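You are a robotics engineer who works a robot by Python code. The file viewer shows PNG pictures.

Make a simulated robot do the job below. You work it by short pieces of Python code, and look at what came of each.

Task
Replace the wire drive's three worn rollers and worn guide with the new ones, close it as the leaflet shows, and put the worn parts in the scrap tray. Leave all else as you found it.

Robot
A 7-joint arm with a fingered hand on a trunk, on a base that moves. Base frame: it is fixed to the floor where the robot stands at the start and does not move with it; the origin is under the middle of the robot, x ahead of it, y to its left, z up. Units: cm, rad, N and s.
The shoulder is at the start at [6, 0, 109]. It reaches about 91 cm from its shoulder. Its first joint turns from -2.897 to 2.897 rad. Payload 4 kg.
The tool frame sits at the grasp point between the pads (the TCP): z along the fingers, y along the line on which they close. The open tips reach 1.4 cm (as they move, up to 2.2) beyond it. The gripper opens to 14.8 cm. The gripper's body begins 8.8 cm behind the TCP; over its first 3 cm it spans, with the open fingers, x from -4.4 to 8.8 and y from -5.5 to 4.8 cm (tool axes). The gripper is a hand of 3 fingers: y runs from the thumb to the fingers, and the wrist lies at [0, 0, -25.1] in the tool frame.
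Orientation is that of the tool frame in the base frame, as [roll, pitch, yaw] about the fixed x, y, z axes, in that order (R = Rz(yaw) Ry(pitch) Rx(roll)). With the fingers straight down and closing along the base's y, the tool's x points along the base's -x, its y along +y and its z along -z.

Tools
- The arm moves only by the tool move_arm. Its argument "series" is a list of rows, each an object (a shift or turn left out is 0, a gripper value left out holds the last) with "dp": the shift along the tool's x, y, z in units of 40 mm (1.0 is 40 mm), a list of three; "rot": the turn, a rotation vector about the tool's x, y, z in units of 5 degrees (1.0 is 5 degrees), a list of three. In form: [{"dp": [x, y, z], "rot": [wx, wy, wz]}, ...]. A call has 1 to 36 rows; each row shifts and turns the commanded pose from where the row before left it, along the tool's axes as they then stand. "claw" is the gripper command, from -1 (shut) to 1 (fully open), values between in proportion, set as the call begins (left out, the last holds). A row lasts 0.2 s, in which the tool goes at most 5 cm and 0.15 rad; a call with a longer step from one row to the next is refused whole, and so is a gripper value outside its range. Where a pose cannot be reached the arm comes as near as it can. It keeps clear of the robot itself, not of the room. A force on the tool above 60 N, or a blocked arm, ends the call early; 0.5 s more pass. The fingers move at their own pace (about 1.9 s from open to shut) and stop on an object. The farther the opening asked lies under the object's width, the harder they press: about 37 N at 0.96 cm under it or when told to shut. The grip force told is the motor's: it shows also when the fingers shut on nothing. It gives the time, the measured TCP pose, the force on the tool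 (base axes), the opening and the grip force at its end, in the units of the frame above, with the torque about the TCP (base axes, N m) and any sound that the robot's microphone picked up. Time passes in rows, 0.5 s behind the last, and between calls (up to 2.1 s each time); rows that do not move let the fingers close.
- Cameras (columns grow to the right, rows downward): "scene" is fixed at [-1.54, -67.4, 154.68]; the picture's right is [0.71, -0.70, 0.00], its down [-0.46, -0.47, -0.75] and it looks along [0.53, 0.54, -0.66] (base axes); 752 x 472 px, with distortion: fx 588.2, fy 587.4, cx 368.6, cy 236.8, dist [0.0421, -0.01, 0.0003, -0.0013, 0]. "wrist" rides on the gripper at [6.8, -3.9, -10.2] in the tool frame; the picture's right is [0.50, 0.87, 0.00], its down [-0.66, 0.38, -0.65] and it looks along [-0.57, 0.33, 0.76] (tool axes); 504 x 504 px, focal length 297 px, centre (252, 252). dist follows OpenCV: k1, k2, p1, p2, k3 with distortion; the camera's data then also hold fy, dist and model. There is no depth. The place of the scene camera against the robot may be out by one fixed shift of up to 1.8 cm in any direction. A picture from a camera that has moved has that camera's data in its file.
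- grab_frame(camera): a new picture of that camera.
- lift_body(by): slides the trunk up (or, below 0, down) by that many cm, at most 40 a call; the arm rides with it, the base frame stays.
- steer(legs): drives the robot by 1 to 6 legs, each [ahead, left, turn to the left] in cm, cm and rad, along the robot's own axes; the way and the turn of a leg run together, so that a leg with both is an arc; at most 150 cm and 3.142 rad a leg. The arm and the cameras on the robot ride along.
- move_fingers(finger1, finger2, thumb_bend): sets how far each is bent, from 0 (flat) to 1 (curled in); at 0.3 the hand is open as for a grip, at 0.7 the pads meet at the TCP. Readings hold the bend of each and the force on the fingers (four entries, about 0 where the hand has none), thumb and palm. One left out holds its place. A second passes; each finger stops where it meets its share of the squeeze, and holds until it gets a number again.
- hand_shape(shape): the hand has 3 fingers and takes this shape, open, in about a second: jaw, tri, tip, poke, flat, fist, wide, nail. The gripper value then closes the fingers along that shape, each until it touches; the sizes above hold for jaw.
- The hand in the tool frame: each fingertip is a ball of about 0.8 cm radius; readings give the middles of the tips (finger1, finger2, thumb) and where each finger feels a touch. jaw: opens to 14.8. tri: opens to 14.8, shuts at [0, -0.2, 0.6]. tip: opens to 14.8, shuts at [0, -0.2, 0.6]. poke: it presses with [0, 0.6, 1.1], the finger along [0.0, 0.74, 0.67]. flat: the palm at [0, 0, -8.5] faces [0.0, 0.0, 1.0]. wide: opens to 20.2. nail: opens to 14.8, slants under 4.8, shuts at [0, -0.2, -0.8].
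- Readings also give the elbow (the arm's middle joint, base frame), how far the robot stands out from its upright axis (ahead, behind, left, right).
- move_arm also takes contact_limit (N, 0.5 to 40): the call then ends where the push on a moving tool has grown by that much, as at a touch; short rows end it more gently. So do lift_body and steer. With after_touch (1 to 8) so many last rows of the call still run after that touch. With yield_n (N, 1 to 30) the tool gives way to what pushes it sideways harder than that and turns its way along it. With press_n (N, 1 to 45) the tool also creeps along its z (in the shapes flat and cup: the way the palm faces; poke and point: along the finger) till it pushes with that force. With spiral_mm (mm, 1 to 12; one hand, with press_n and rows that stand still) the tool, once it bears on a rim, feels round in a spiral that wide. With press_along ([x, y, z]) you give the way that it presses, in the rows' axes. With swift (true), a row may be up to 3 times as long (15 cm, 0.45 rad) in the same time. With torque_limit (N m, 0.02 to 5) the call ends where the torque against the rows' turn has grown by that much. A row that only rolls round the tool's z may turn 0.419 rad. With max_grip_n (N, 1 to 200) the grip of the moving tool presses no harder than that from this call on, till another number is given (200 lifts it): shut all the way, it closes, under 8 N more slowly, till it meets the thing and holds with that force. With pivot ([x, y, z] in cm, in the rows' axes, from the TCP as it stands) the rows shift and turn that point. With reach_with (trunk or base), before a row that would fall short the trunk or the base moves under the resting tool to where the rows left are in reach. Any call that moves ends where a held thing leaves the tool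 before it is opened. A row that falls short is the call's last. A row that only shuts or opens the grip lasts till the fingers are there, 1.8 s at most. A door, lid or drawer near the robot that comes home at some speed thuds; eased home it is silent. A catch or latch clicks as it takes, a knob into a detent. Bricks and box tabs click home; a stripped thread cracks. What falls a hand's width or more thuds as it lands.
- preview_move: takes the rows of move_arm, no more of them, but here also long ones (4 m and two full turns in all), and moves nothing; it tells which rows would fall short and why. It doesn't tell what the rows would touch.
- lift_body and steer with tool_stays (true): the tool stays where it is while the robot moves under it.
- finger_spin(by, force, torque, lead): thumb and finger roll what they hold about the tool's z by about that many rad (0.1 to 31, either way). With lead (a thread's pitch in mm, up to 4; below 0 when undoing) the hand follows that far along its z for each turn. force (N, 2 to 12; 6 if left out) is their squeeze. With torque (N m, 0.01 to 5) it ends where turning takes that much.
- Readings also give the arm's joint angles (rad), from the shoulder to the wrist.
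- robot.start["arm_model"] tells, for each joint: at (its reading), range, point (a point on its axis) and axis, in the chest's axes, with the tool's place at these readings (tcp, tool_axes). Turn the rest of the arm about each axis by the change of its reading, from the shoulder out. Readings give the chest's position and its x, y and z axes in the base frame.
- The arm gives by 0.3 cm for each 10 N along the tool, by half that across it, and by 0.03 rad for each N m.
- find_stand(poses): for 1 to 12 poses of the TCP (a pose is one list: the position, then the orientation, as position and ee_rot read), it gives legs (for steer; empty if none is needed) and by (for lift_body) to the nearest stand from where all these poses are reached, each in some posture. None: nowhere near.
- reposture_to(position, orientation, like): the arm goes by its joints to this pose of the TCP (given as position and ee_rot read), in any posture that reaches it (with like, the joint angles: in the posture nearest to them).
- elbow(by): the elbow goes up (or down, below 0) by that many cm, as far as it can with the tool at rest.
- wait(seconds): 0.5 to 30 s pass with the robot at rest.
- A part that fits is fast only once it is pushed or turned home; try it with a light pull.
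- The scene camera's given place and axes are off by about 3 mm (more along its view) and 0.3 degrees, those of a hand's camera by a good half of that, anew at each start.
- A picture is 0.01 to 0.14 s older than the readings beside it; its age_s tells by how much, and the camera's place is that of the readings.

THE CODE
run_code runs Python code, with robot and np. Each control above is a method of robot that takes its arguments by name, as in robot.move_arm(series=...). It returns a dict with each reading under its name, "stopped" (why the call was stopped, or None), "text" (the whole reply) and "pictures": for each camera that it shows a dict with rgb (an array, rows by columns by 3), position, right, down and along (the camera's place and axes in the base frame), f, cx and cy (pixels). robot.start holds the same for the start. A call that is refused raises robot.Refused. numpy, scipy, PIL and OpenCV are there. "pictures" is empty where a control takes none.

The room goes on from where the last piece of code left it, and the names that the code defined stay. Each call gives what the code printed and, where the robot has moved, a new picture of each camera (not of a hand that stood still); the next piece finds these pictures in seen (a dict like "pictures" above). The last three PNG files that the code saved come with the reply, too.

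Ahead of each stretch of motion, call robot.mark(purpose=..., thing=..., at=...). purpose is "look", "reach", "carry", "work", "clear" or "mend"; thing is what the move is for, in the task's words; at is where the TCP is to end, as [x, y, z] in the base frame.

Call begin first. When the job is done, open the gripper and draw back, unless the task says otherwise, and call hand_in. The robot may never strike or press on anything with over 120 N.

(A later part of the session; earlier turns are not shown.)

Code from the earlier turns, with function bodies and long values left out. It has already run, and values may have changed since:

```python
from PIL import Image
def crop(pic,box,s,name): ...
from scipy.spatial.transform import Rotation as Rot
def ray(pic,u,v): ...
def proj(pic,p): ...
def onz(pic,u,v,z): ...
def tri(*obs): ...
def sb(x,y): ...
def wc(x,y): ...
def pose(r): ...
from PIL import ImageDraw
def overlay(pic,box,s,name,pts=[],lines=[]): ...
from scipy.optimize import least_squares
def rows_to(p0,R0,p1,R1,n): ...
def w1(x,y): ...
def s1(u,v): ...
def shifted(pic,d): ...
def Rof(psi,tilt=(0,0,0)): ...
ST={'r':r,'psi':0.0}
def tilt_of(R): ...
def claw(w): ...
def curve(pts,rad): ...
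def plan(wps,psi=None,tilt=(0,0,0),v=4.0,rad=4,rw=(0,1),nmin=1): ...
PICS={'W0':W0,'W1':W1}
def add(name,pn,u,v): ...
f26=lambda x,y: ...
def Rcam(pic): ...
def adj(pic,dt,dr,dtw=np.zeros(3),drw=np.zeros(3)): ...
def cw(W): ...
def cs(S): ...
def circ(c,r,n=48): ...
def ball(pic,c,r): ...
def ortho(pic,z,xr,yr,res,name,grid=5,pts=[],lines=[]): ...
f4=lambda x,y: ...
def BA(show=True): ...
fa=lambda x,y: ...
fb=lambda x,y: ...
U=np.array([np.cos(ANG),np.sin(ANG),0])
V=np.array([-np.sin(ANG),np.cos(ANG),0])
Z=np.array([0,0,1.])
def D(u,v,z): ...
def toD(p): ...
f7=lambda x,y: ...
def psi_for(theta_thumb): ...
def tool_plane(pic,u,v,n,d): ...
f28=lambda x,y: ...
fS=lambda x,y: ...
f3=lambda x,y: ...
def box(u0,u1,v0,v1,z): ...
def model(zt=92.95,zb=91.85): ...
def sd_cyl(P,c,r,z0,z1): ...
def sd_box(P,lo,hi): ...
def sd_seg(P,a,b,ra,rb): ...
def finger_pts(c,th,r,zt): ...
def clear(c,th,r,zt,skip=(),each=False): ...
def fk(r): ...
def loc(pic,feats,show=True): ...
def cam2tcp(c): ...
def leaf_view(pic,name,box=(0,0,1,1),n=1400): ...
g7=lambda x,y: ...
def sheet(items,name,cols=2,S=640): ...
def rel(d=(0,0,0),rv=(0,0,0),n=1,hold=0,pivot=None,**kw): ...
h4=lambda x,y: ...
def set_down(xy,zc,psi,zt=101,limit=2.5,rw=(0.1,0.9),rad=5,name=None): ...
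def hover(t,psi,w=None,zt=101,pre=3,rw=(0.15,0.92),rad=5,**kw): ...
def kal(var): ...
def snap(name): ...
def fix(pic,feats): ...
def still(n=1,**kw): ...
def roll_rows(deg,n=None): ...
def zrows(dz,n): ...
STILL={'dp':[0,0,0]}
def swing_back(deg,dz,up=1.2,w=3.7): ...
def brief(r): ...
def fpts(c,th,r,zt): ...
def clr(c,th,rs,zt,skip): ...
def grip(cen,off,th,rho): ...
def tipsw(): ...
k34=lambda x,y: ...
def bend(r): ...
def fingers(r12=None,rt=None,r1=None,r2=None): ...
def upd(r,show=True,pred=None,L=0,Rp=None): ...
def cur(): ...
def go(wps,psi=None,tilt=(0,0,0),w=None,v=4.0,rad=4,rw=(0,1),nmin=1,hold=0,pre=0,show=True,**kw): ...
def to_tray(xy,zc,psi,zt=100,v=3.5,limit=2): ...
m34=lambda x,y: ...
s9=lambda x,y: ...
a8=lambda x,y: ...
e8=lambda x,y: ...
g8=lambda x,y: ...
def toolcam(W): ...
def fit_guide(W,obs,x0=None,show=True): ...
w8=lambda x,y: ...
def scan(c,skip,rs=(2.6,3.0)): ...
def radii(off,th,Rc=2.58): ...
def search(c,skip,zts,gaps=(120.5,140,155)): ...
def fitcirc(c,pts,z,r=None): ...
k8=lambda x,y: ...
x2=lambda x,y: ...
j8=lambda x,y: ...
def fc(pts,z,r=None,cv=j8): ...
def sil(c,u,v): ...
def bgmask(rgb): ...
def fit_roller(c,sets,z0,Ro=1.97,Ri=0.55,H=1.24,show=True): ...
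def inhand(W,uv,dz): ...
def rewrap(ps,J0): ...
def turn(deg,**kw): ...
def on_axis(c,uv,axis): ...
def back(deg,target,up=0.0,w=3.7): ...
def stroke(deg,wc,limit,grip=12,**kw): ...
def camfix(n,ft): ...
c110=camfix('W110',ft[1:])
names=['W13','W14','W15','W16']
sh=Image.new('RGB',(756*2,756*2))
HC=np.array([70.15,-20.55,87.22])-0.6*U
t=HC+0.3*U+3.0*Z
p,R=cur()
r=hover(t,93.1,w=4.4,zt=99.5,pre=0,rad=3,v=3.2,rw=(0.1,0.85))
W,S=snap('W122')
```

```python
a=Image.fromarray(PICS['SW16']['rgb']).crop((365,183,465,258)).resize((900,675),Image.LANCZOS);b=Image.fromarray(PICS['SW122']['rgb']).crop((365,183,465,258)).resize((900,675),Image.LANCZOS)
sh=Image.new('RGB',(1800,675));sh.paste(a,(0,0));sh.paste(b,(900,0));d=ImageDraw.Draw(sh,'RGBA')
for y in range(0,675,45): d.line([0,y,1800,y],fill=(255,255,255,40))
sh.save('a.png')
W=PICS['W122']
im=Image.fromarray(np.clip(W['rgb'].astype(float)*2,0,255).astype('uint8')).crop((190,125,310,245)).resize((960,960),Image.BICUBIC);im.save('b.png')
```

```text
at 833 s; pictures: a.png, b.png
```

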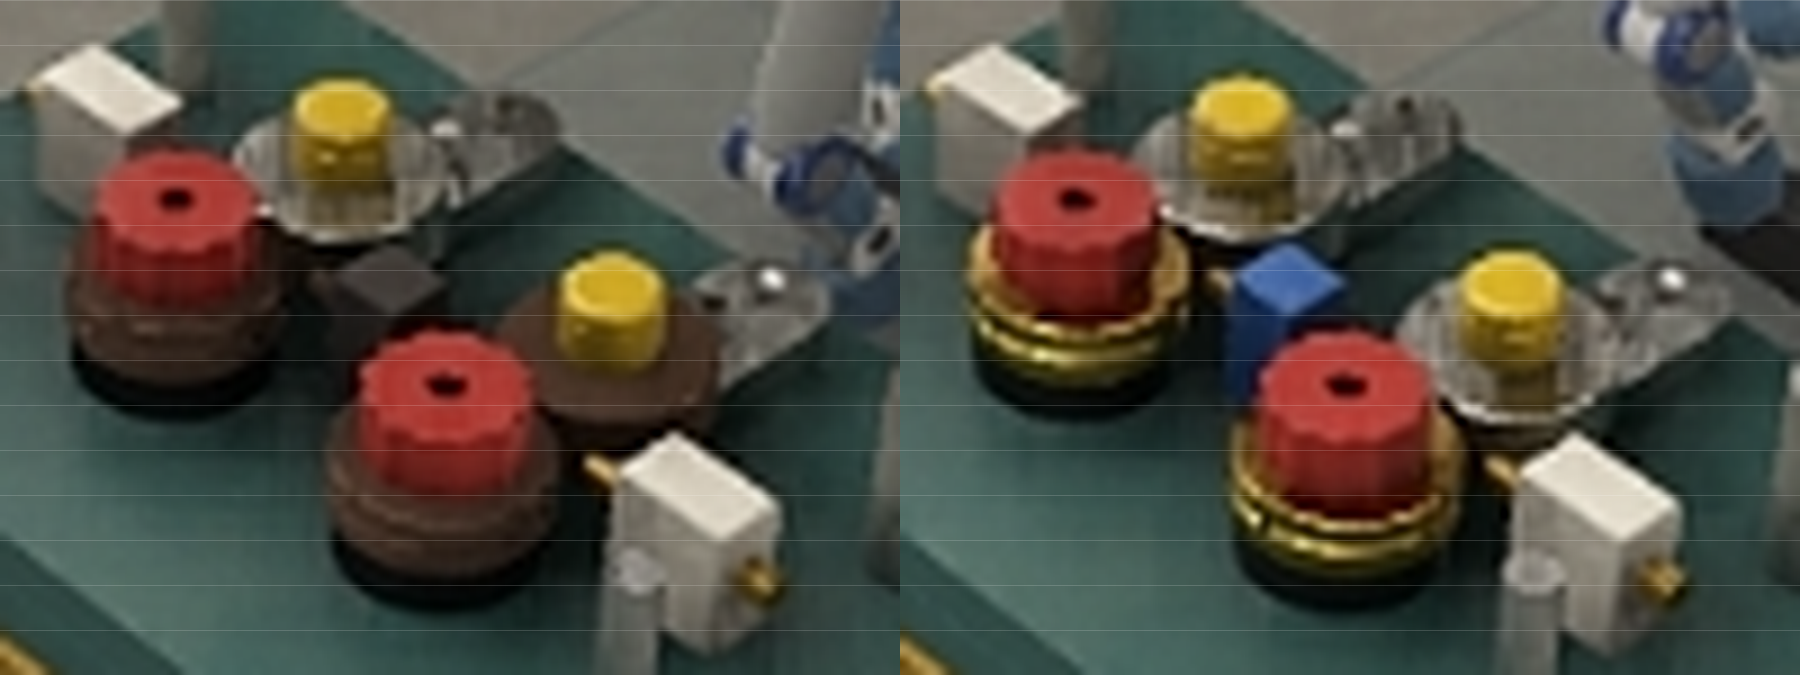

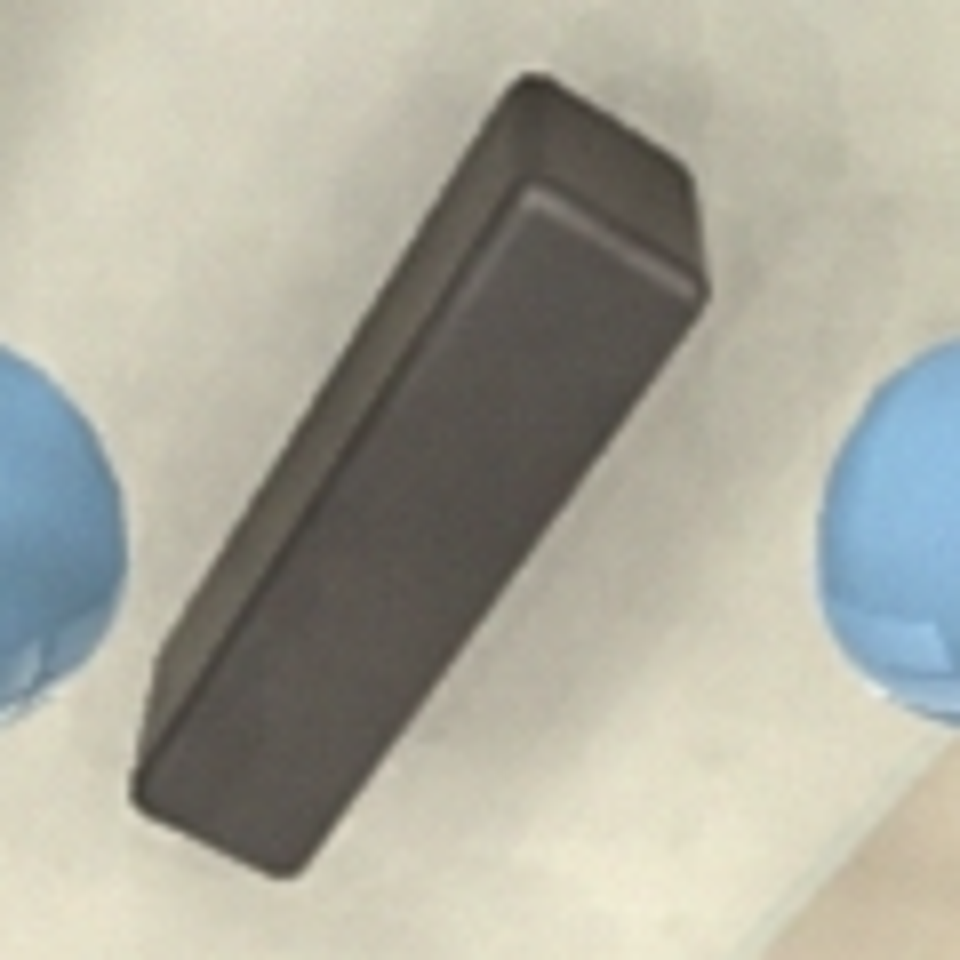

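```python
c=cw(W);n8=lambda x,y:(190+x/8-0.5,125+y/8-0.5);p0,_=cam2tcp(c)
for z in (87.1,87.2):
    C=np.array([toD(onz(c,*n8(*k),z)) for k in [(527,180),(714,288),(293,888),(125,800)]])
    d=(C[0]-C[3])+(C[1]-C[2]);print(z,C.mean(0).round(2),np.linalg.norm(C-np.roll(C,1,0),axis=1).round(2),'yaw',np.degrees(np.arctan2(-d[0],d[1])).round(2))
print('tcp',toD(p0).round(2),toD(ST['c']).round(2))
for k in [(418,0),(350,175),(285,343),(936,75),(862,0),(720,315),(600,452)]: print(k,toD(onz(c,*x2(*k),85.2)).round(2))
c89=camfix('W89',[('sL',x2(216,101)),('postNR',x2(326,632)),('studR',x2(578,636)),('yelL',x2(451,66))])
print('hole R',toD(onz(c89,*x2(895,386),85.1)).round(2),toD(onz(c110,*x2(990,171),85.1)).round(2),'corner',toD(onz(c110,*x2(757,308),85.2)).round(2))
crop(PICS['W110'],(470,65,504,105),20,'a.png')
```

```text
87.1 [15.11 -0.04 87.1 ] [5.11 1.28 5.21 1.35] yaw -1.74
87.2 [15.09  0.01 87.2 ] [5.07 1.27 5.17 1.34] yaw -1.74
tcp [15.54  0.21 90.26] [15.54  0.14 90.2 ]
(418, 0) [10.37  6.02 85.2 ]
(350, 175) [10.31  2.44 85.2 ]
(285, 343) [10.23 -2.38 85.2 ]
(936, 75) [20.23 10.38 85.2 ]
(862, 0) [17.89 10.4  85.2 ]
(720, 315) [20.    4.24 85.2 ]
(600, 452) [19.89 -0.99 85.2 ]
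hole R [18.5  -9.33 85.1 ] [18.38 -9.36 85.1 ] corner [  9.97 -10.24  85.2 ]
at 833 s; pictures: a.png
```

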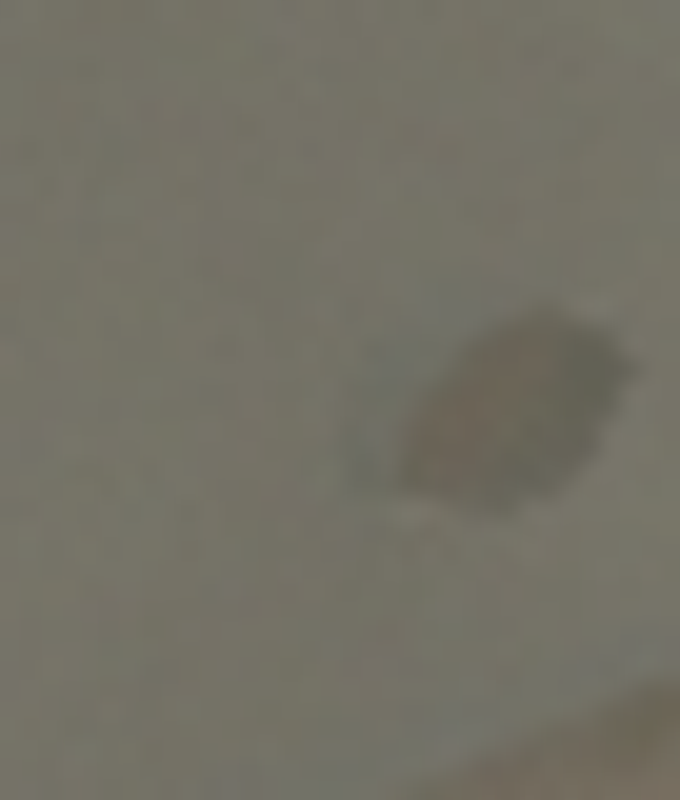

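```python
p,R=cur();t=p-0.14*U-0.17*V;t[2]=86.95
r=go([[t[0],t[1],88.8],t],psi=94.5,v=0.9,rad=0.5,contact_limit=3)
if not r['stopped']:
    r=fingers(1.85,0.9)
    W,S=snap('W123');crop(W,(0,0,504,504),2,'a.png');print(r['text'])
```

```text
t 835.0 p [69.69, -20.58, 86.99] psi 94.0 tilt [0.2 0.2] F [-0.6, -1.0, 2.3] M [-0.02, -0.06, -0.02] w 4.46 gf 0.1 ff [0.0, 1.4, 0.0, 0.0, 0.0, 0.1] 
  tips [[2.65, 1.48, 0.48], [-2.57, 1.52, 0.53], [-0.04, -3.01, 0.55]] bend [0.59, 0.58, 0.58] J [0.347, 0.785, 0.021, 1.48, -0.016, 0.881, -0.257] stop None ['touch: [-, [-2.56, 1.5, 1.59], -]', "joints allow a turn about the tool's z of: [3.84, -3.316]"]
  in drive [15.39  0.06 86.98]
t 836.2 p [69.64, -20.63, 87.09] psi 94.7 tilt [0.2 0.6] F [-0.9, 1.4, 7.9] M [0.03, 0.21, -0.06] w 2.03 gf 6.0 ff [2.3, 0.1, 0.0, 0.0, 9.3, 0.0] 
  tips [[1.74, 1.13, 0.72], [-2.17, 1.32, 0.76], [0.0, -1.86, 0.81]] bend [0.63, 0.6, 0.67] J [0.344, 0.785, 0.017, 1.475, -0.014, 0.894, -0.246] stop None ['mean force: [-1.02, 0.13, 5.72]', 'touch: [[1.84, 0.5, 0.67], -, [-0.18, -2.07, 1.79]]']
t: 836.2
position: [69.64, -20.63, 87.09]
ee_rot: [-3.131, -0.002, 1.489]
force: [-0.9, 1.4, 7.9]
mean force: [-1.02, 0.13, 5.72]
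moment: [0.03, 0.21, -0.06]
gripper_width: 2.03
finger_force: 6.0
shape: fingers
bend: [0.63, 0.6, 0.67]
finger forces: [2.3, 0.1, 0.0, 0.0, 9.3, 0.0]
fingertips: [[1.74, 1.13, 0.72], [-2.17, 1.32, 0.76], [0.0, -1.86, 0.81]]
touch: [[1.84, 0.5, 0.67], -, [-0.18, -2.07, 1.79]]
joint angles: [0.344, 0.785, 0.017, 1.475, -0.014, 0.894, -0.246]
elbow: [43.82, -11.76, 129.91]
trunk travel left (down, up): [-52.2, 6.8]
robot x, y, heading: [13.23, -2.82, -0.001]
stands out: [62.0, 32.4, 30.6, 29.5]
chest position: [13.14, -3.09, 108.65]
chest axes: [[1.0, -0.003, 0.0005], [0.003, 1.0, -0.0003], [-0.0005, 0.0003, 1.0]]
at 836 s; pictures: scene, wrist, a.png
```

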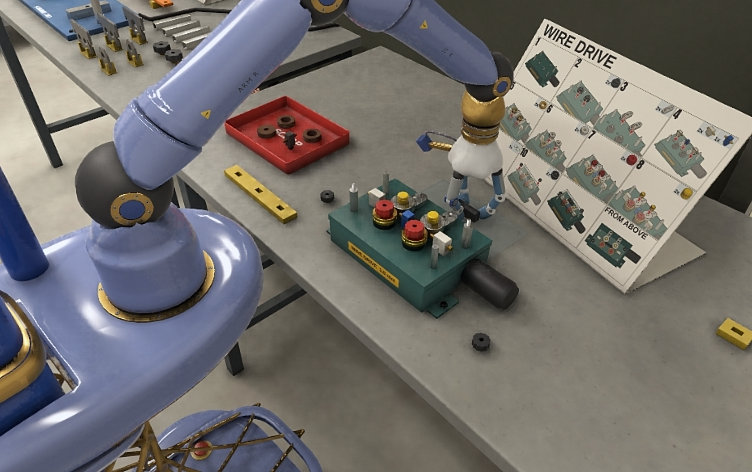

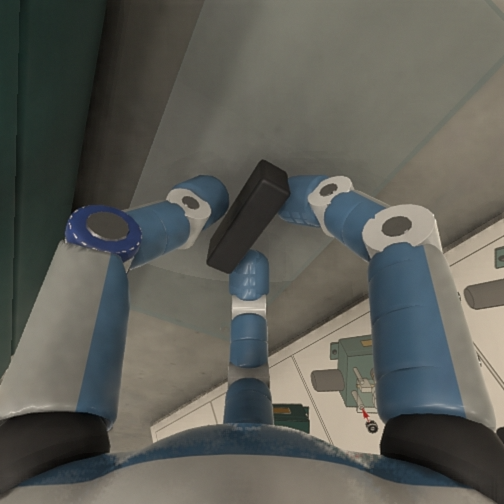

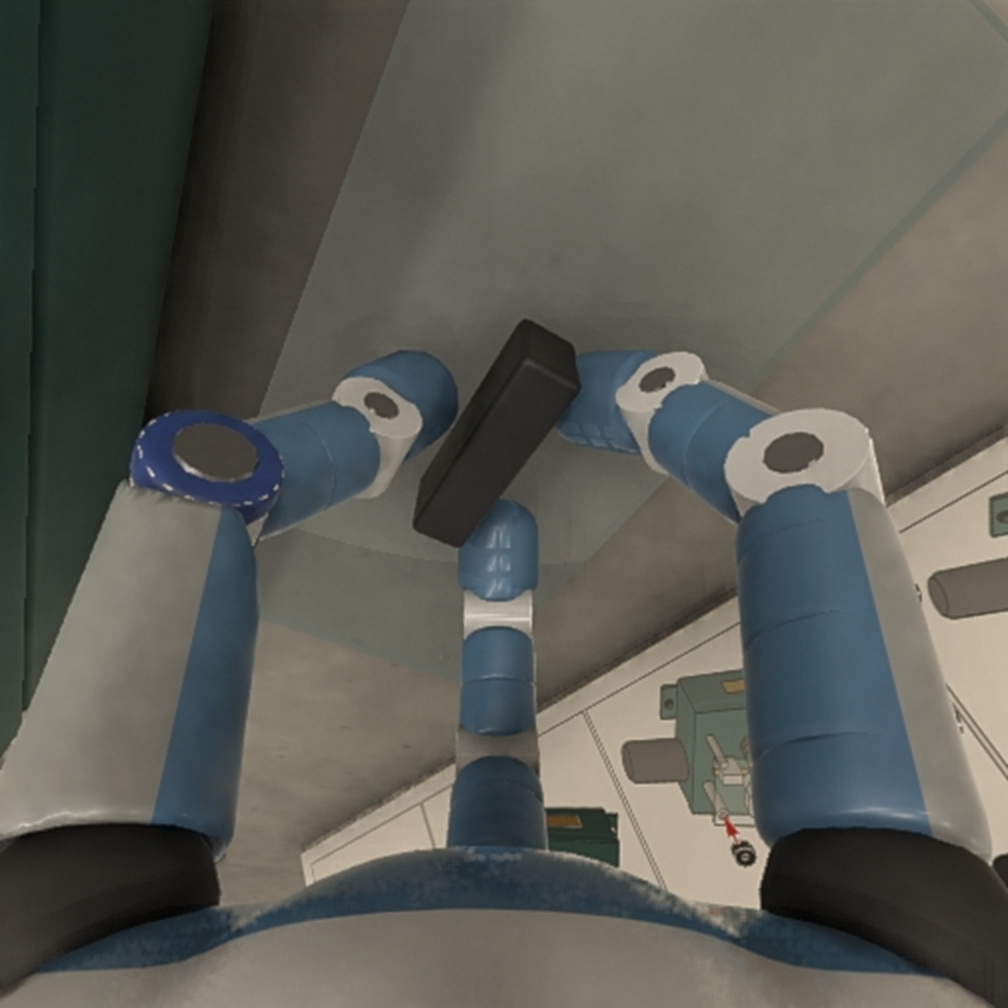

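```python
robot.mark(purpose='mend',thing='cover',at=[69.67,-20.6,87.35])
r=upd(robot.move_arm(series=zrows(0.42,2)),True)
r=fingers(1.85,0.9)
W,S=snap('W124');crop(W,(0,0,504,504),2,'a.png');print(r['text'])
```

```text
t 837.1 p [69.75, -20.71, 87.34] psi 94.6 tilt [0.2 0.2] F [0.7, 0.1, -0.6] M [-0.02, -0.01, -0.02] w 1.55 gf 8.4 ff [5.4, 3.0, 0.1, 0.0, 8.3, 0.1] 
  tips [[1.84, 1.38, 0.61], [-2.19, 1.48, 0.76], [0.07, -1.09, 0.57]] bend [0.62, 0.6, 0.69] J [0.346, 0.782, 0.017, 1.473, -0.014, 0.892, -0.248] stop None ['touch: [[1.79, 0.83, 0.54], [-2.21, 0.9, 0.73], [0.07, -0.59, 0.72]]', "joints allow a turn about the tool's z of: [3.84, -3.316]"]
t 838.0 p [69.77, -20.7, 87.35] psi 94.5 tilt [0.1 0.3] F [0.1, -0.6, -0.4] M [-0.04, -0.03, -0.01] w 1.51 gf 9.6 ff [5.4, 4.4, 0.0, 0.1, 9.5, 0.0] 
  tips [[1.79, 1.38, 0.59], [-2.03, 1.46, 0.73], [0.07, -1.09, 0.57]] bend [0.62, 0.6, 0.69] J [0.346, 0.78, 0.017, 1.475, -0.014, 0.89, -0.248] stop None ['mean force: [0.0, 0.09, -0.4]', 'touch: [[1.68, 0.69, 0.55], [-2.21, 0.84, 0.78], [-0.09, -0.55, 0.73]]']
t: 838.0
position: [69.77, -20.7, 87.35]
ee_rot: [-3.137, -0.002, 1.492]
force: [0.1, -0.6, -0.4]
mean force: [0.0, 0.09, -0.4]
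moment: [-0.04, -0.03, -0.01]
gripper_width: 1.51
finger_force: 9.6
shape: fingers
bend: [0.62, 0.6, 0.69]
finger forces: [5.4, 4.4, 0.0, 0.1, 9.5, 0.0]
fingertips: [[1.79, 1.38, 0.59], [-2.03, 1.46, 0.73], [0.07, -1.09, 0.57]]
touch: [[1.68, 0.69, 0.55], [-2.21, 0.84, 0.78], [-0.09, -0.55, 0.73]]
joint angles: [0.346, 0.78, 0.017, 1.475, -0.014, 0.89, -0.248]
elbow: [43.74, -11.79, 130.24]
trunk travel left (down, up): [-52.2, 6.8]
robot x, y, heading: [13.23, -2.83, -0.001]
stands out: [62.0, 32.4, 30.5, 29.5]
chest position: [13.27, -3.05, 108.64]
chest axes: [[1.0, -0.0032, -0.0002], [0.0032, 1.0, 0.0], [0.0002, 0.0, 1.0]]
at 838 s; pictures: scene, wrist, a.png
```

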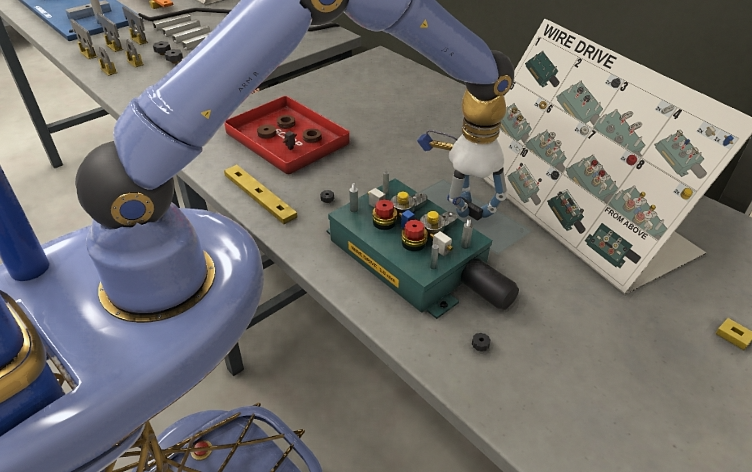

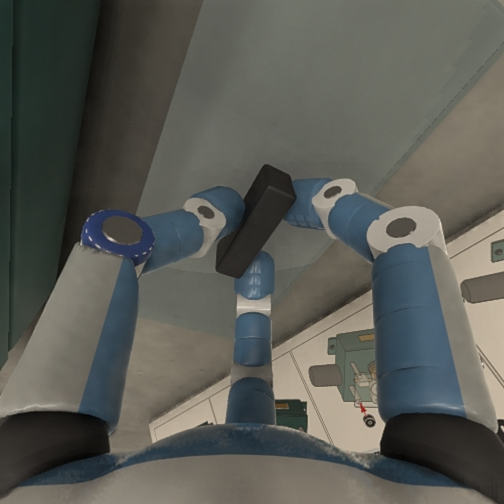

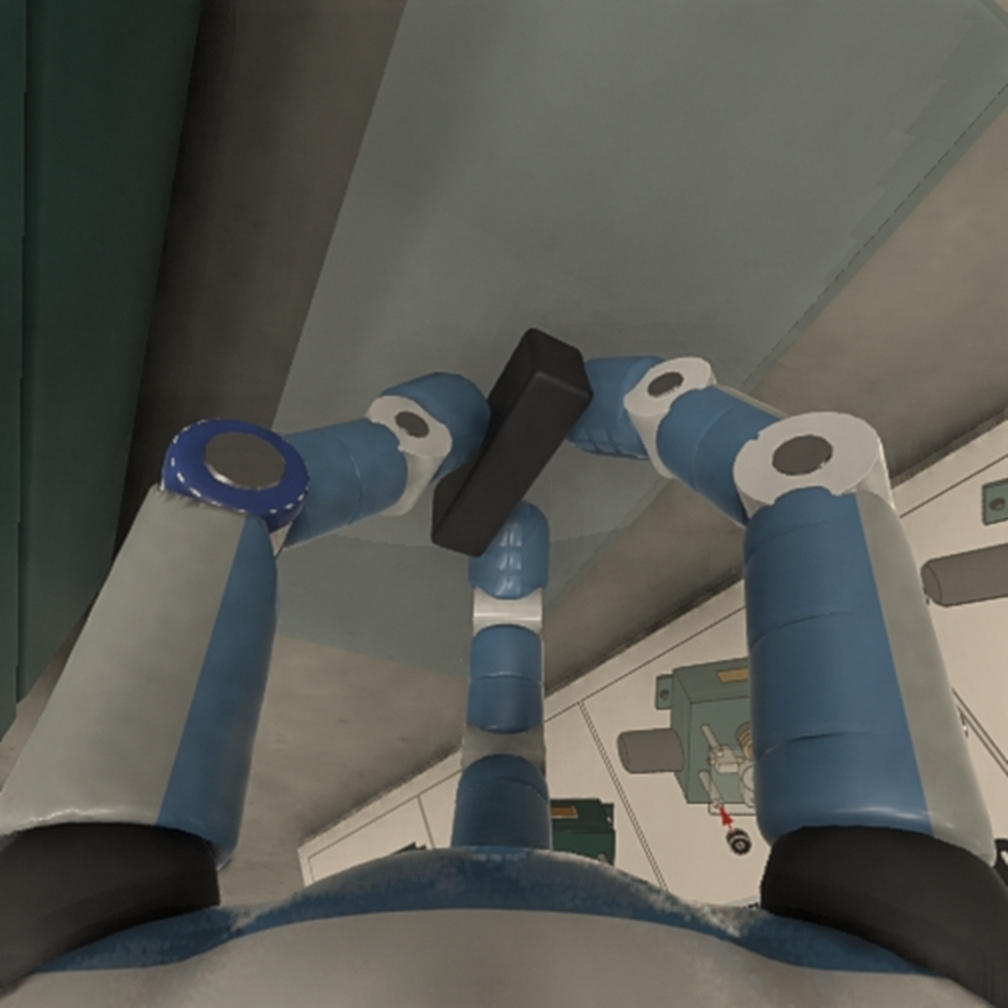

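```python
robot.mark(purpose='carry',thing='cover',at=D(-0.1,0,97.5).tolist())
p,R=cur();t=D(-0.1,0,101.0)
r=go([[p[0],p[1],101.6],t],psi=92,rad=2.5,v=2.4,rw=(0.4,1))
W,S=snap('W125');crop(W,(0,0,504,504),2,'a.png');crop(S,(320,120,520,300),5,'b.png')
```

```text
t 841.2 p [54.08, -19.79, 101.04] psi 91.9 tilt [-0.1 -0.5] F [-1.1, -0.3, -0.8] M [0.01, -0.02, 0.01] w 1.51 gf 10.1 ff [5.8, 4.4, 0.0, 0.0, 10.3, 0.1] 
  tips [[1.72, 1.36, 0.61], [-2.03, 1.46, 0.73], [0.07, -1.09, 0.57]] bend [0.62, 0.6, 0.68] J [0.44, 0.18, -0.003, 1.983, 0.002, 0.97, -0.414] stop None ['touch: [[1.72, 0.83, 0.59], [-2.11, 0.87, 0.73], [-0.05, -0.51, 0.65]]', "joints allow a turn about the tool's z of: [3.491, -2.618]"]
  in drive [ -0.19  -0.   101.01]
at 841 s; pictures: scene, wrist, a.png, b.png
```

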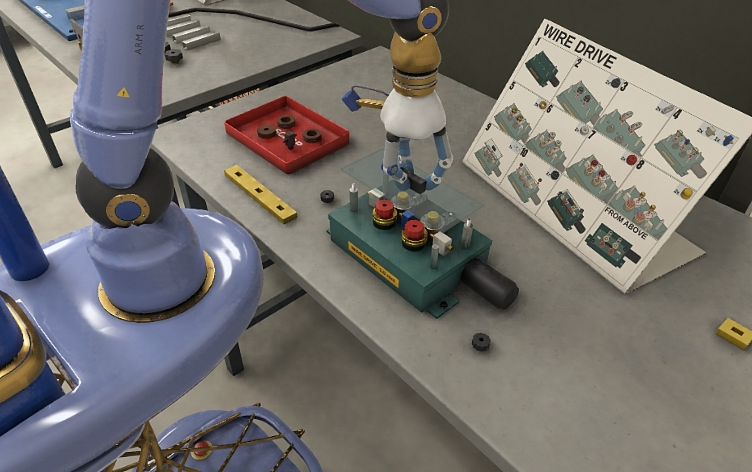

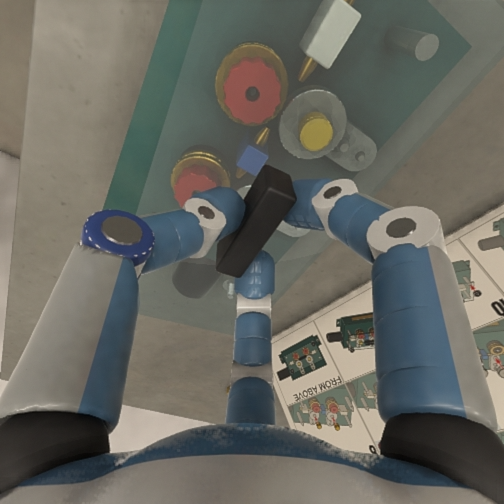

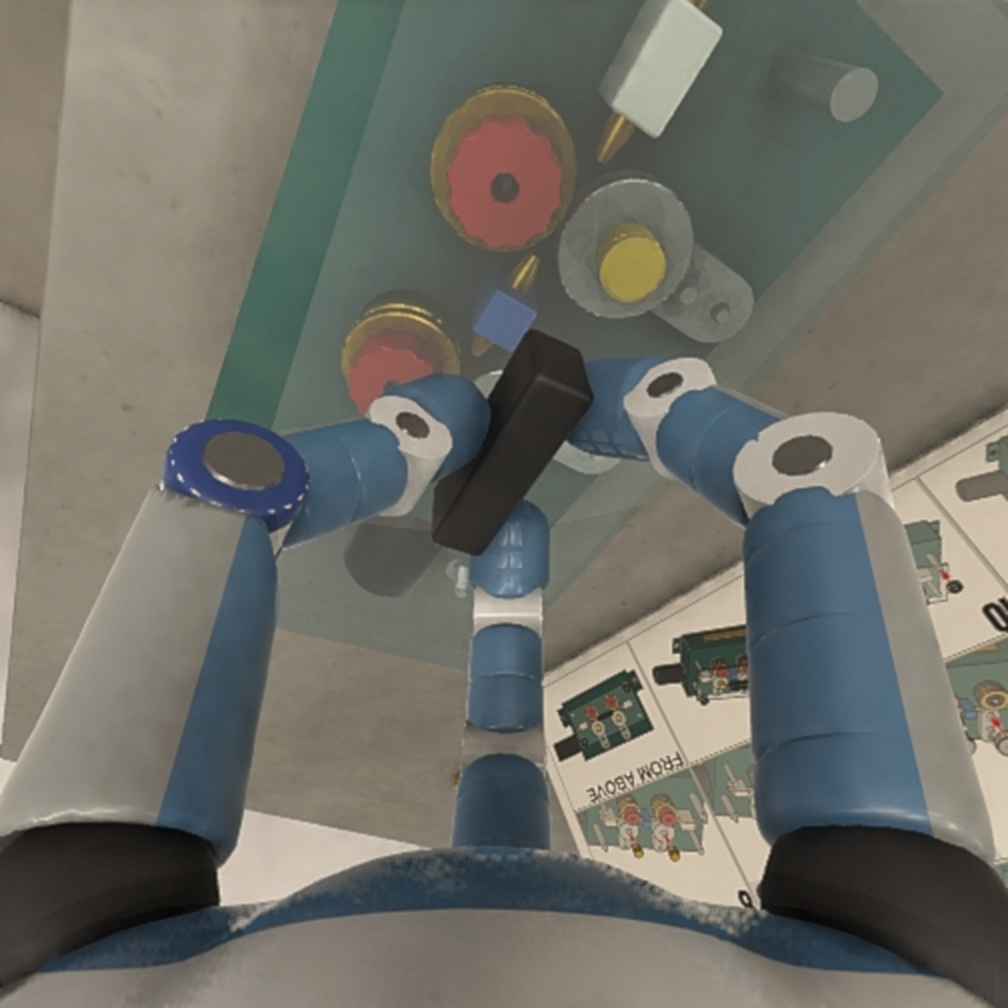

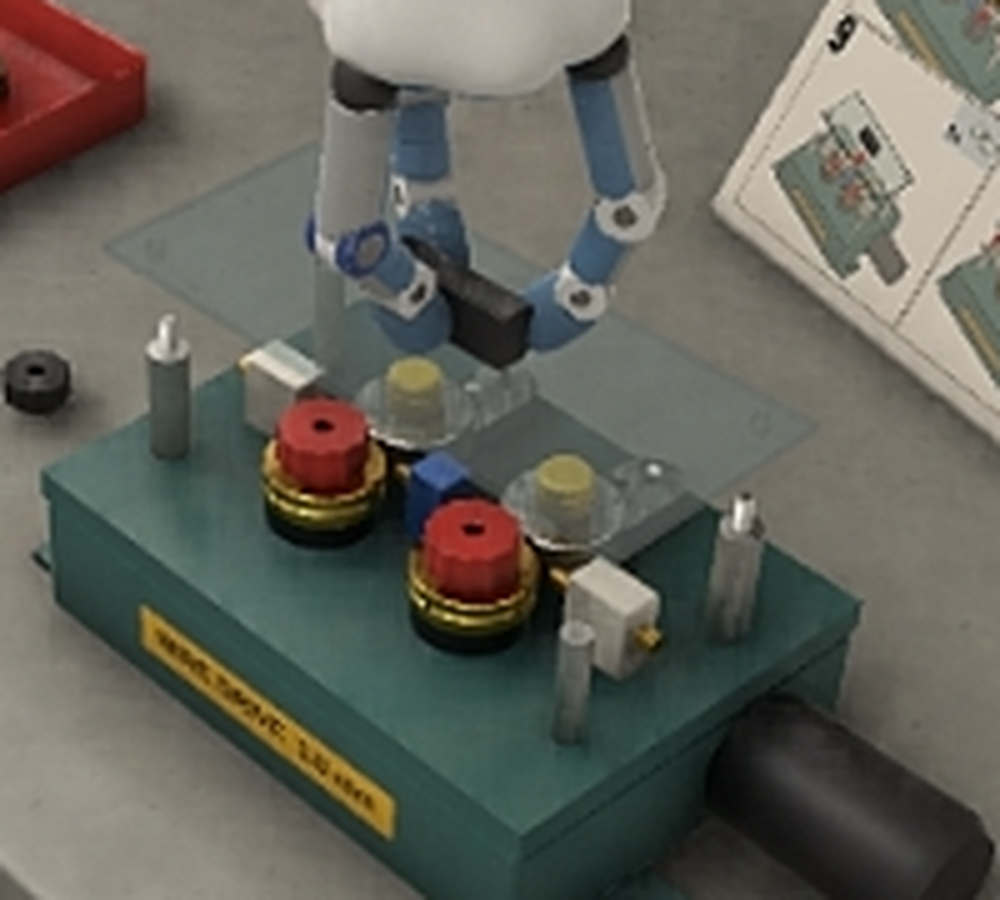

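```python
from scipy.ndimage import map_coordinates,gaussian_filter
def edge_pts(rgb,A,B,n=8,rad=4,half=5):
    A=np.array(A,float);B=np.array(B,float);t=(B-A)/np.linalg.norm(B-A);nn=np.array([-t[1],t[0]]);im=rgb.astype(float);out=[]
    s=np.arange(-rad,rad+.01,0.25);k=np.arange(-half,half+1)
    for f in np.linspace(0,1,n):
        P0=A+f*(B-A);G_=P0+s[:,None,None]*nn+k[None,:,None]*t
        prof=np.stack([map_coordinates(im[...,ch],[G_[...,1],G_[...,0]],order=1).mean(1) for ch in range(3)],1)
        g=np.gradient(gaussian_filter(prof,(3,0)),axis=0);m=np.abs(g[:,2]-g[:,0])*1.5+np.abs(g.mean(1))*0.6+np.abs(g[:,1]-g[:,0])
        i=m[2:-2].argmax()+2;out.append(P0+s[i]*nn)
    return np.array(out)
W=PICS['W125'];S=PICS['SW125']
EW={'l':edge_pts(W['rgb'],x2(403,12),x2(280,405),10),'r':np.r_[edge_pts(W['rgb'],x2(995,105),x2(765,378),8),edge_pts(W['rgb'],x2(660,500),x2(560,605),4)],'f':edge_pts(W['rgb'],x2(290,637),x2(450,668),6)}
im=Image.fromarray(W['rgb']).resize((1512,1512),Image.BICUBIC);d=ImageDraw.Draw(im)
for k,P_ in EW.items():
    for q in P_: x,y=(q+.5)*3;d.ellipse([x-3,y-3,x+3,y+3],outline=(255,0,0))
im.crop((300,0,1512,1100)).save('a.png')
im=Image.fromarray(np.clip(W['rgb'].astype(float)*2,0,255).astype('uint8')).crop((190,160,310,280)).resize((960,960),Image.BICUBIC)
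im2=Image.fromarray(np.clip(PICS['W13']['rgb'].astype(float)*2,0,255).astype('uint8')).crop((190,150,310,270)).resize((960,960),Image.BICUBIC)
sh=Image.new('RGB',(1920,960));sh.paste(im,(0,0));sh.paste(im2,(960,0));sh.save('b.png')
def enh(rgb,box,s):
    a=np.array(Image.fromarray(rgb).crop(box).resize((int((box[2]-box[0])*s),int((box[3]-box[1])*s)),Image.BICUBIC)).astype(float);m=np.median(a,axis=(0,1));return Image.fromarray(np.clip((a-m)*3.5+128,0,255).astype('uint8'))
sh=Image.new('RGB',(1600,800));sh.paste(enh(S['rgb'],(335,155,375,195),20),(0,0));sh.paste(enh(S['rgb'],(450,190,490,230),20),(800,0));sh.save('c.png')
```

```text
at 841 s; pictures: a.png, b.png, c.png
```

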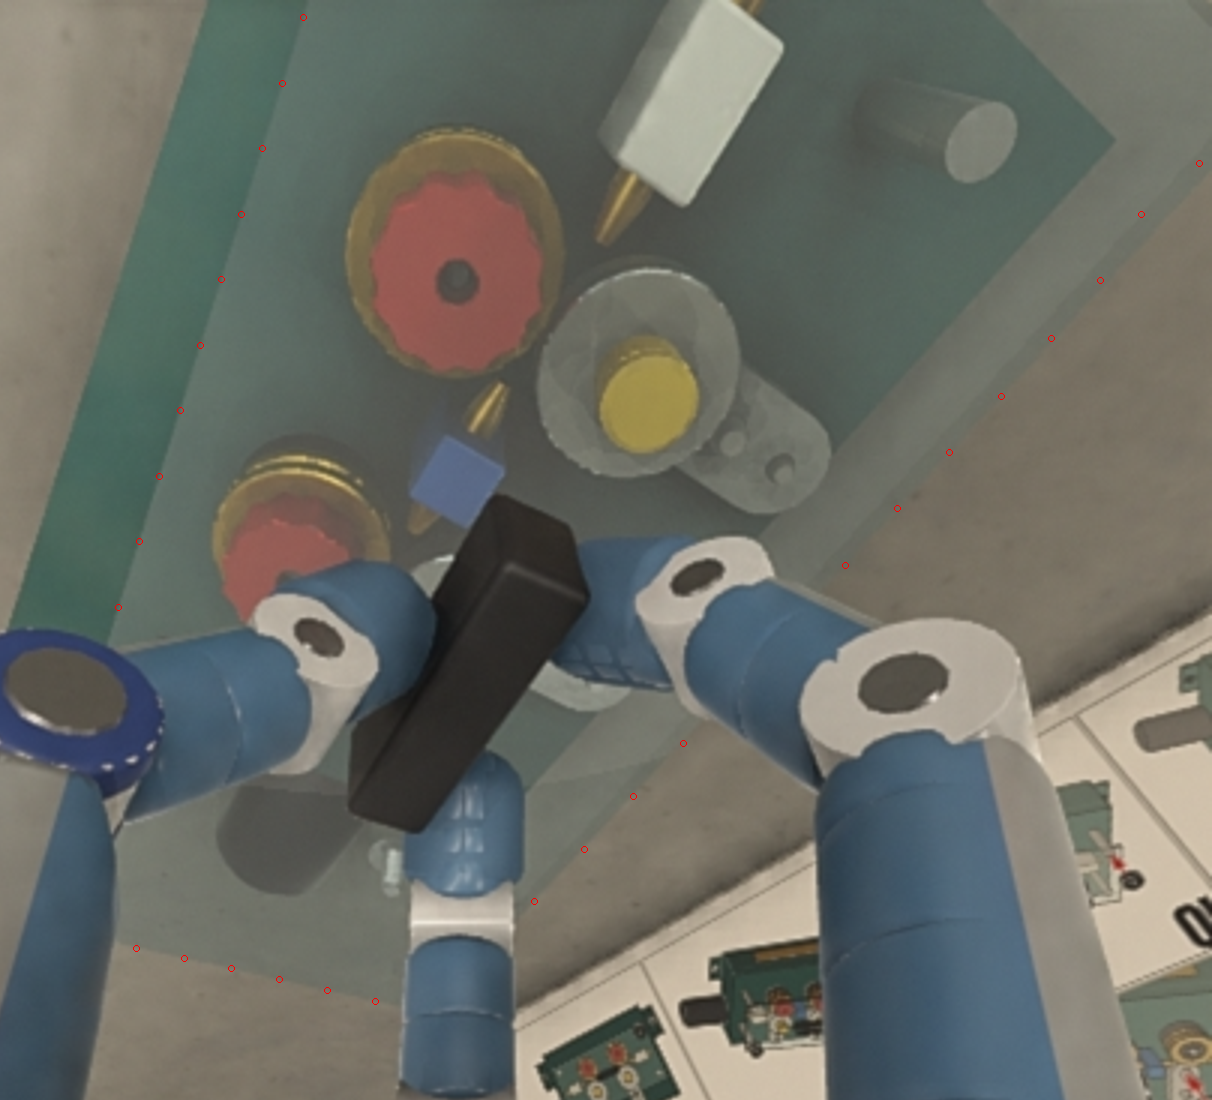

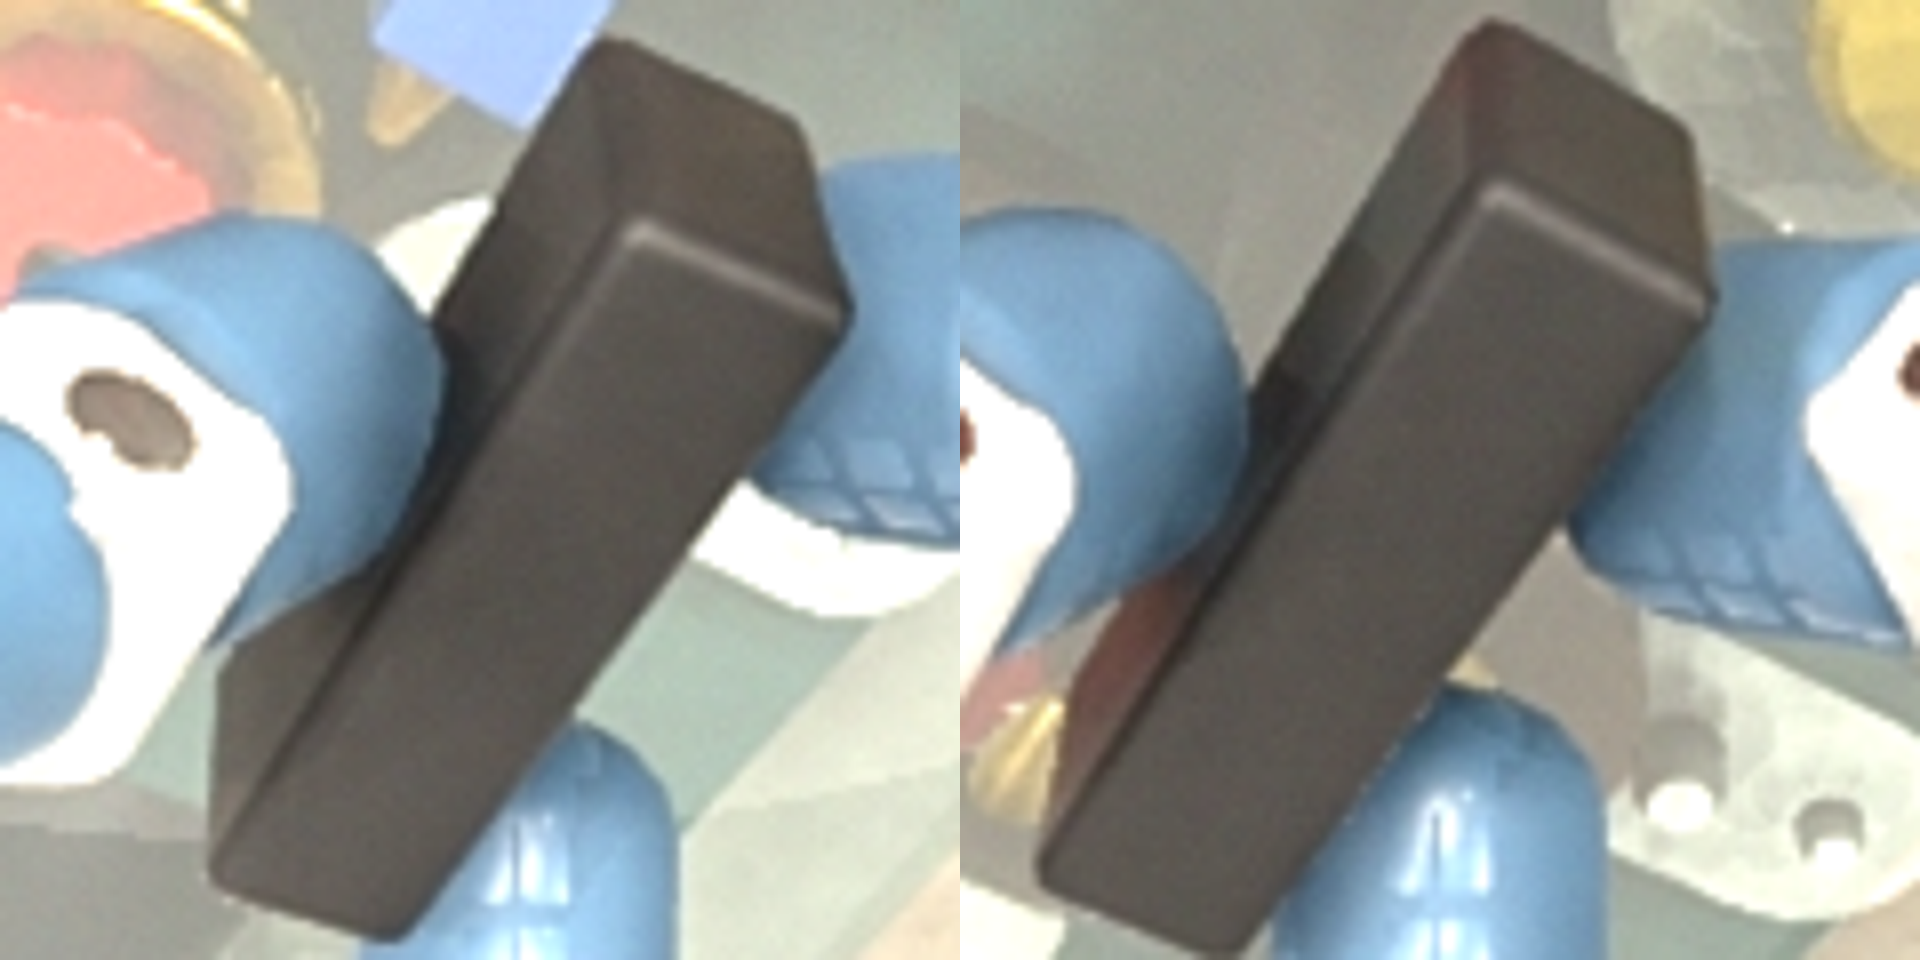

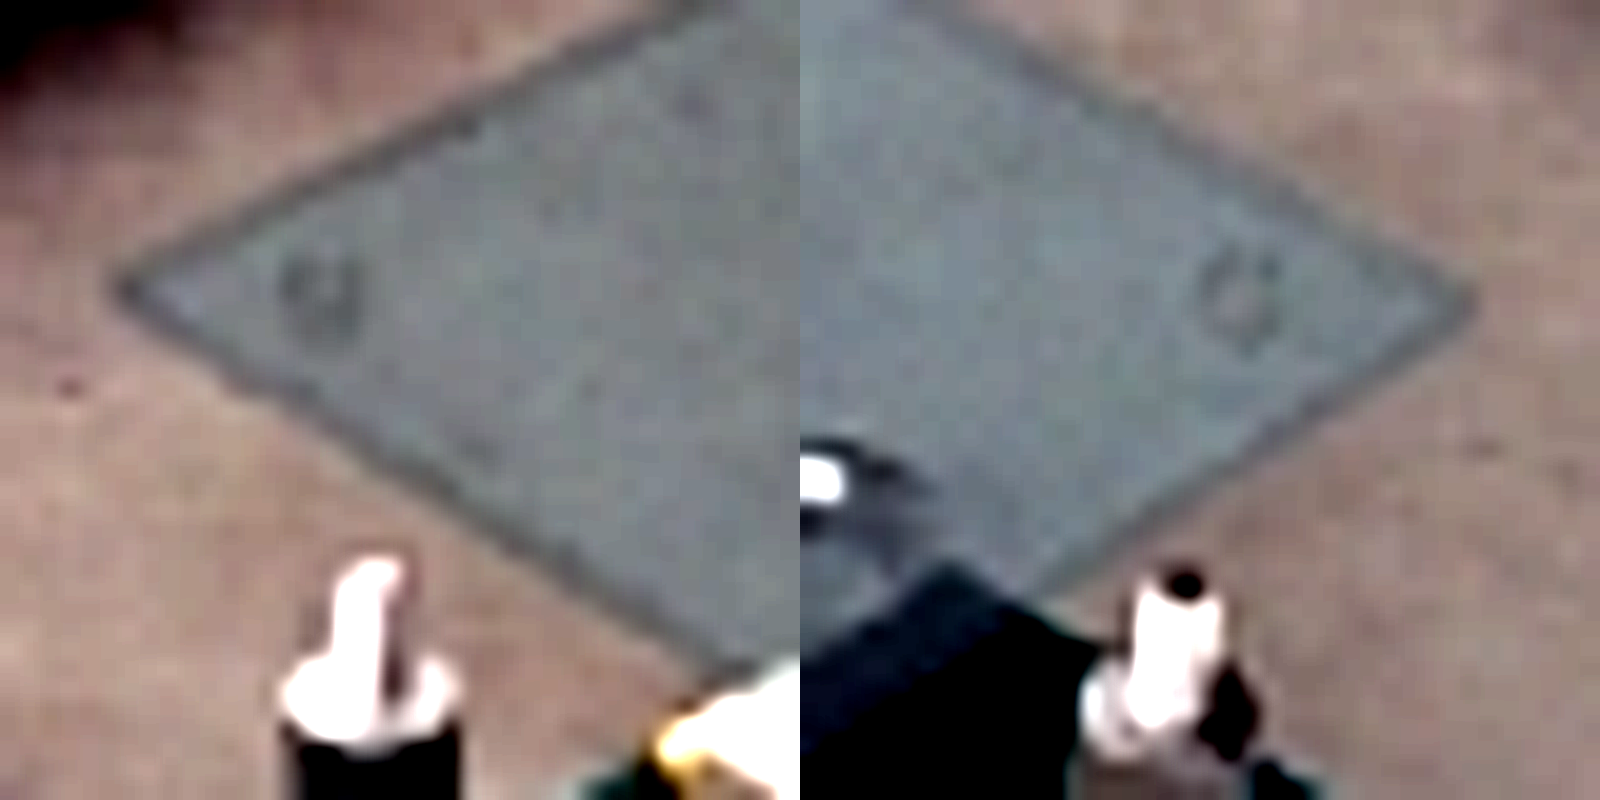

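```python
RDm=np.c_[U,V,Z]
def cov_pt(ps,l): return D(ps[0],ps[1],ps[2])+RDm@Rot.from_rotvec(ps[3:]).apply(np.array(l,float))
c125=camfix('W125',[('kL',x2(505,187)),('yelL',x2(632,268)),('postFL',x2(854,95)),('cFL',x2(944,92)),('studR',x2(461,593))])
c13=camfix('W13',[('kL',(353/1.5-.5,156/1.5-.5)),('yelL',(476/1.5-.5,229/1.5-.5)),('postFL',(695/1.5-.5,63/1.5-.5)),('studR',(329/1.5-.5,504/1.5-.5))])
c122=cw(PICS['W122'])
def model_edges(c,rgb,ps,dm,spans):
    a,b,t=dm[:3];out={}
    for k,segs in spans.items():
        L=[]
        for s0,s1,n in segs:
            f={'l':lambda s:(-a,s,t),'r':lambda s:(a,s,t),'f':lambda s:(s,-b,t),'n':lambda s:(s,b,t)}[k]
            L.append(edge_pts(rgb,proj(c,cov_pt(ps,f(s0))),proj(c,cov_pt(ps,f(s1))),n,rad=5))
        out[k]=np.concatenate(L)
    return out
dm0=np.array([4.8,10.35,0.35,0.64,2.55,2.34])
E13=model_edges(c13,PICS['W13']['rgb'],[0,0,95.08,0,0,0],dm0,{'l':[(5.5,-1,8)],'r':[(8,3,6)],'f':[(-2,2.5,5)]})
E122=model_edges(c122,PICS['W122']['rgb'],[15.1,0.02,84.87,0,0,-0.024],dm0,{'l':[(5.5,-1.5,8)],'r':[(9.5,4.8,6),(-1.5,-3.5,2)],'f':[(-2,3,5)],'n':[(3.3,4.4,2)]})
r8=lambda x,y:(190+x/8-0.5,150+y/8-0.5)
HK=[(-1,1,1),(1,1,1),(1,-1,1),(-1,-1,1),(-1,1,0),(1,1,0),(-1,-1,0)]
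H13=[r8(*k) for k in [(530,180),(757,298),(278,968),(75,868),(527,15),(727,125)]]
H122=[n8(*k) for k in [(527,180),(714,288),(293,888),(125,800),(530,66),(688,162),(153,660)]]
H125=[j8(*k) for k in [(632,210),(856,314),(402,948),(205,882),(603,32),(797,118),(217,672)]]
def wres(c,ps,dm,E,H):
    a,b,t,hw,hl,ht=dm;out=[]
    for k,P_ in E.items():
        A,B={'l':((-a,5,t),(-a,-5,t)),'r':((a,8,t),(a,-5,t)),'f':((-a,-b,t),(a,-b,t)),'n':((3,b,t),(a,b,t))}[k]
        A=proj(c,cov_pt(ps,A));B=proj(c,cov_pt(ps,B));d=(B-A)/np.linalg.norm(B-A);out+=list(((P_-A)@[-d[1],d[0]])/0.6)
    for k,uv in zip(HK,H): out+=list((proj(c,cov_pt(ps,(k[0]*hw,k[1]*hl,ht if k[2] else t)))-uv)/0.6)
    return out
Sc=cs(PICS['SW125']);sl=lambda x,y:(335+x/20-.5,155+y/20-.5);sr=lambda x,y:(450+(x-800)/20-.5,190+y/20-.5)
offL=np.array(sl(368,690))-proj(Sc,D(-3.62,9.19,95.08));offR=np.array(sr(1172,705))-proj(Sc,D(3.58,-9.18,95.08));print('scene offsets',offL.round(2),offR.round(2))
def sres(ps,dm,obs):
    a,b,t=dm[:3];L={'hL':((-3.6,9.185,t/2),offL),'hR':((3.6,-9.185,t/2),offR),'cL':((-a,b,t/2),offL),'cR':((a,-b,t/2),offR)}
    return np.concatenate([(proj(Sc,cov_pt(ps,L[k][0]))+L[k][1]-uv)/0.35 for k,uv in obs.items()])
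S125={'hL':sl(323,298),'hR':sr(1240,298),'cL':sl(108,290),'cR':sr(1485,302)}
def f(x):
    dm=x[:6];A=x[6:12];B=x[12:18];C=x[18:24]
    return np.r_[(dm-dm0)/0.15,(A-[-.02,0,95.08,0,0,0])/[.08,.08,.05,.003,.003,.007],(B-[15.1,0,84.87,0,0,0])/[1,1,.08,.003,.003,.1],wres(c13,A,dm,E13,H13),wres(c122,B,dm,E122,H122),wres(c125,C,dm,EW,H125),sres(C,dm,S125)]
o=least_squares(f,np.r_[dm0,0,0,95.08,0,0,0,15.1,0,84.87,0,0,-.02,0,0,98.8,0,0,0],loss='soft_l1',f_scale=1.5)
x=o.x;DM=x[:6];print('dims',DM.round(2),'rms',np.sqrt((o.fun**2).mean()).round(2),'scene res',(o.fun[-8:]*.35).round(2))
for n,ps in (('seated',x[6:12]),('table',x[12:18]),('now',x[18:24])): print(n,ps[:3].round(2),np.degrees(ps[3:]).round(2),'holes',toD(cov_pt(ps,(-3.6,9.185,0))).round(2),toD(cov_pt(ps,(3.6,-9.185,0))).round(2))
PS=x[18:24];print('tcp',toD(cam2tcp(c125)[0]).round(2),toD(ST['c']).round(2))
```

```text
scene offsets [-0.04 -0.04] [0.38 0.08]
dims [ 4.79 10.35  0.43  0.63  2.52  2.31] rms 1.34 scene res [ 0.13  0.19  0.87 -0.18  0.28  0.17 -0.23  0.03]
seated [ 0.05 -0.02 95.05] [-0.01  0.16  0.38] holes [-3.61  9.14 95.06] [ 3.71 -9.18 95.04]
table [15.06  0.1  85.05] [-0.01 -0.05 -1.72] holes [11.73  9.38 85.04] [18.38 -9.19 85.05]
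now [-0.07 -0.08 98.8 ] [0.74 3.7  3.78] holes [-4.26  8.84 99.17] [ 4.11 -9.01 98.44]
tcp [ -0.16  -0.05 100.96] [ -0.15   0.02 101.03]
at 841 s; pictures: none, as the robot has not moved
```

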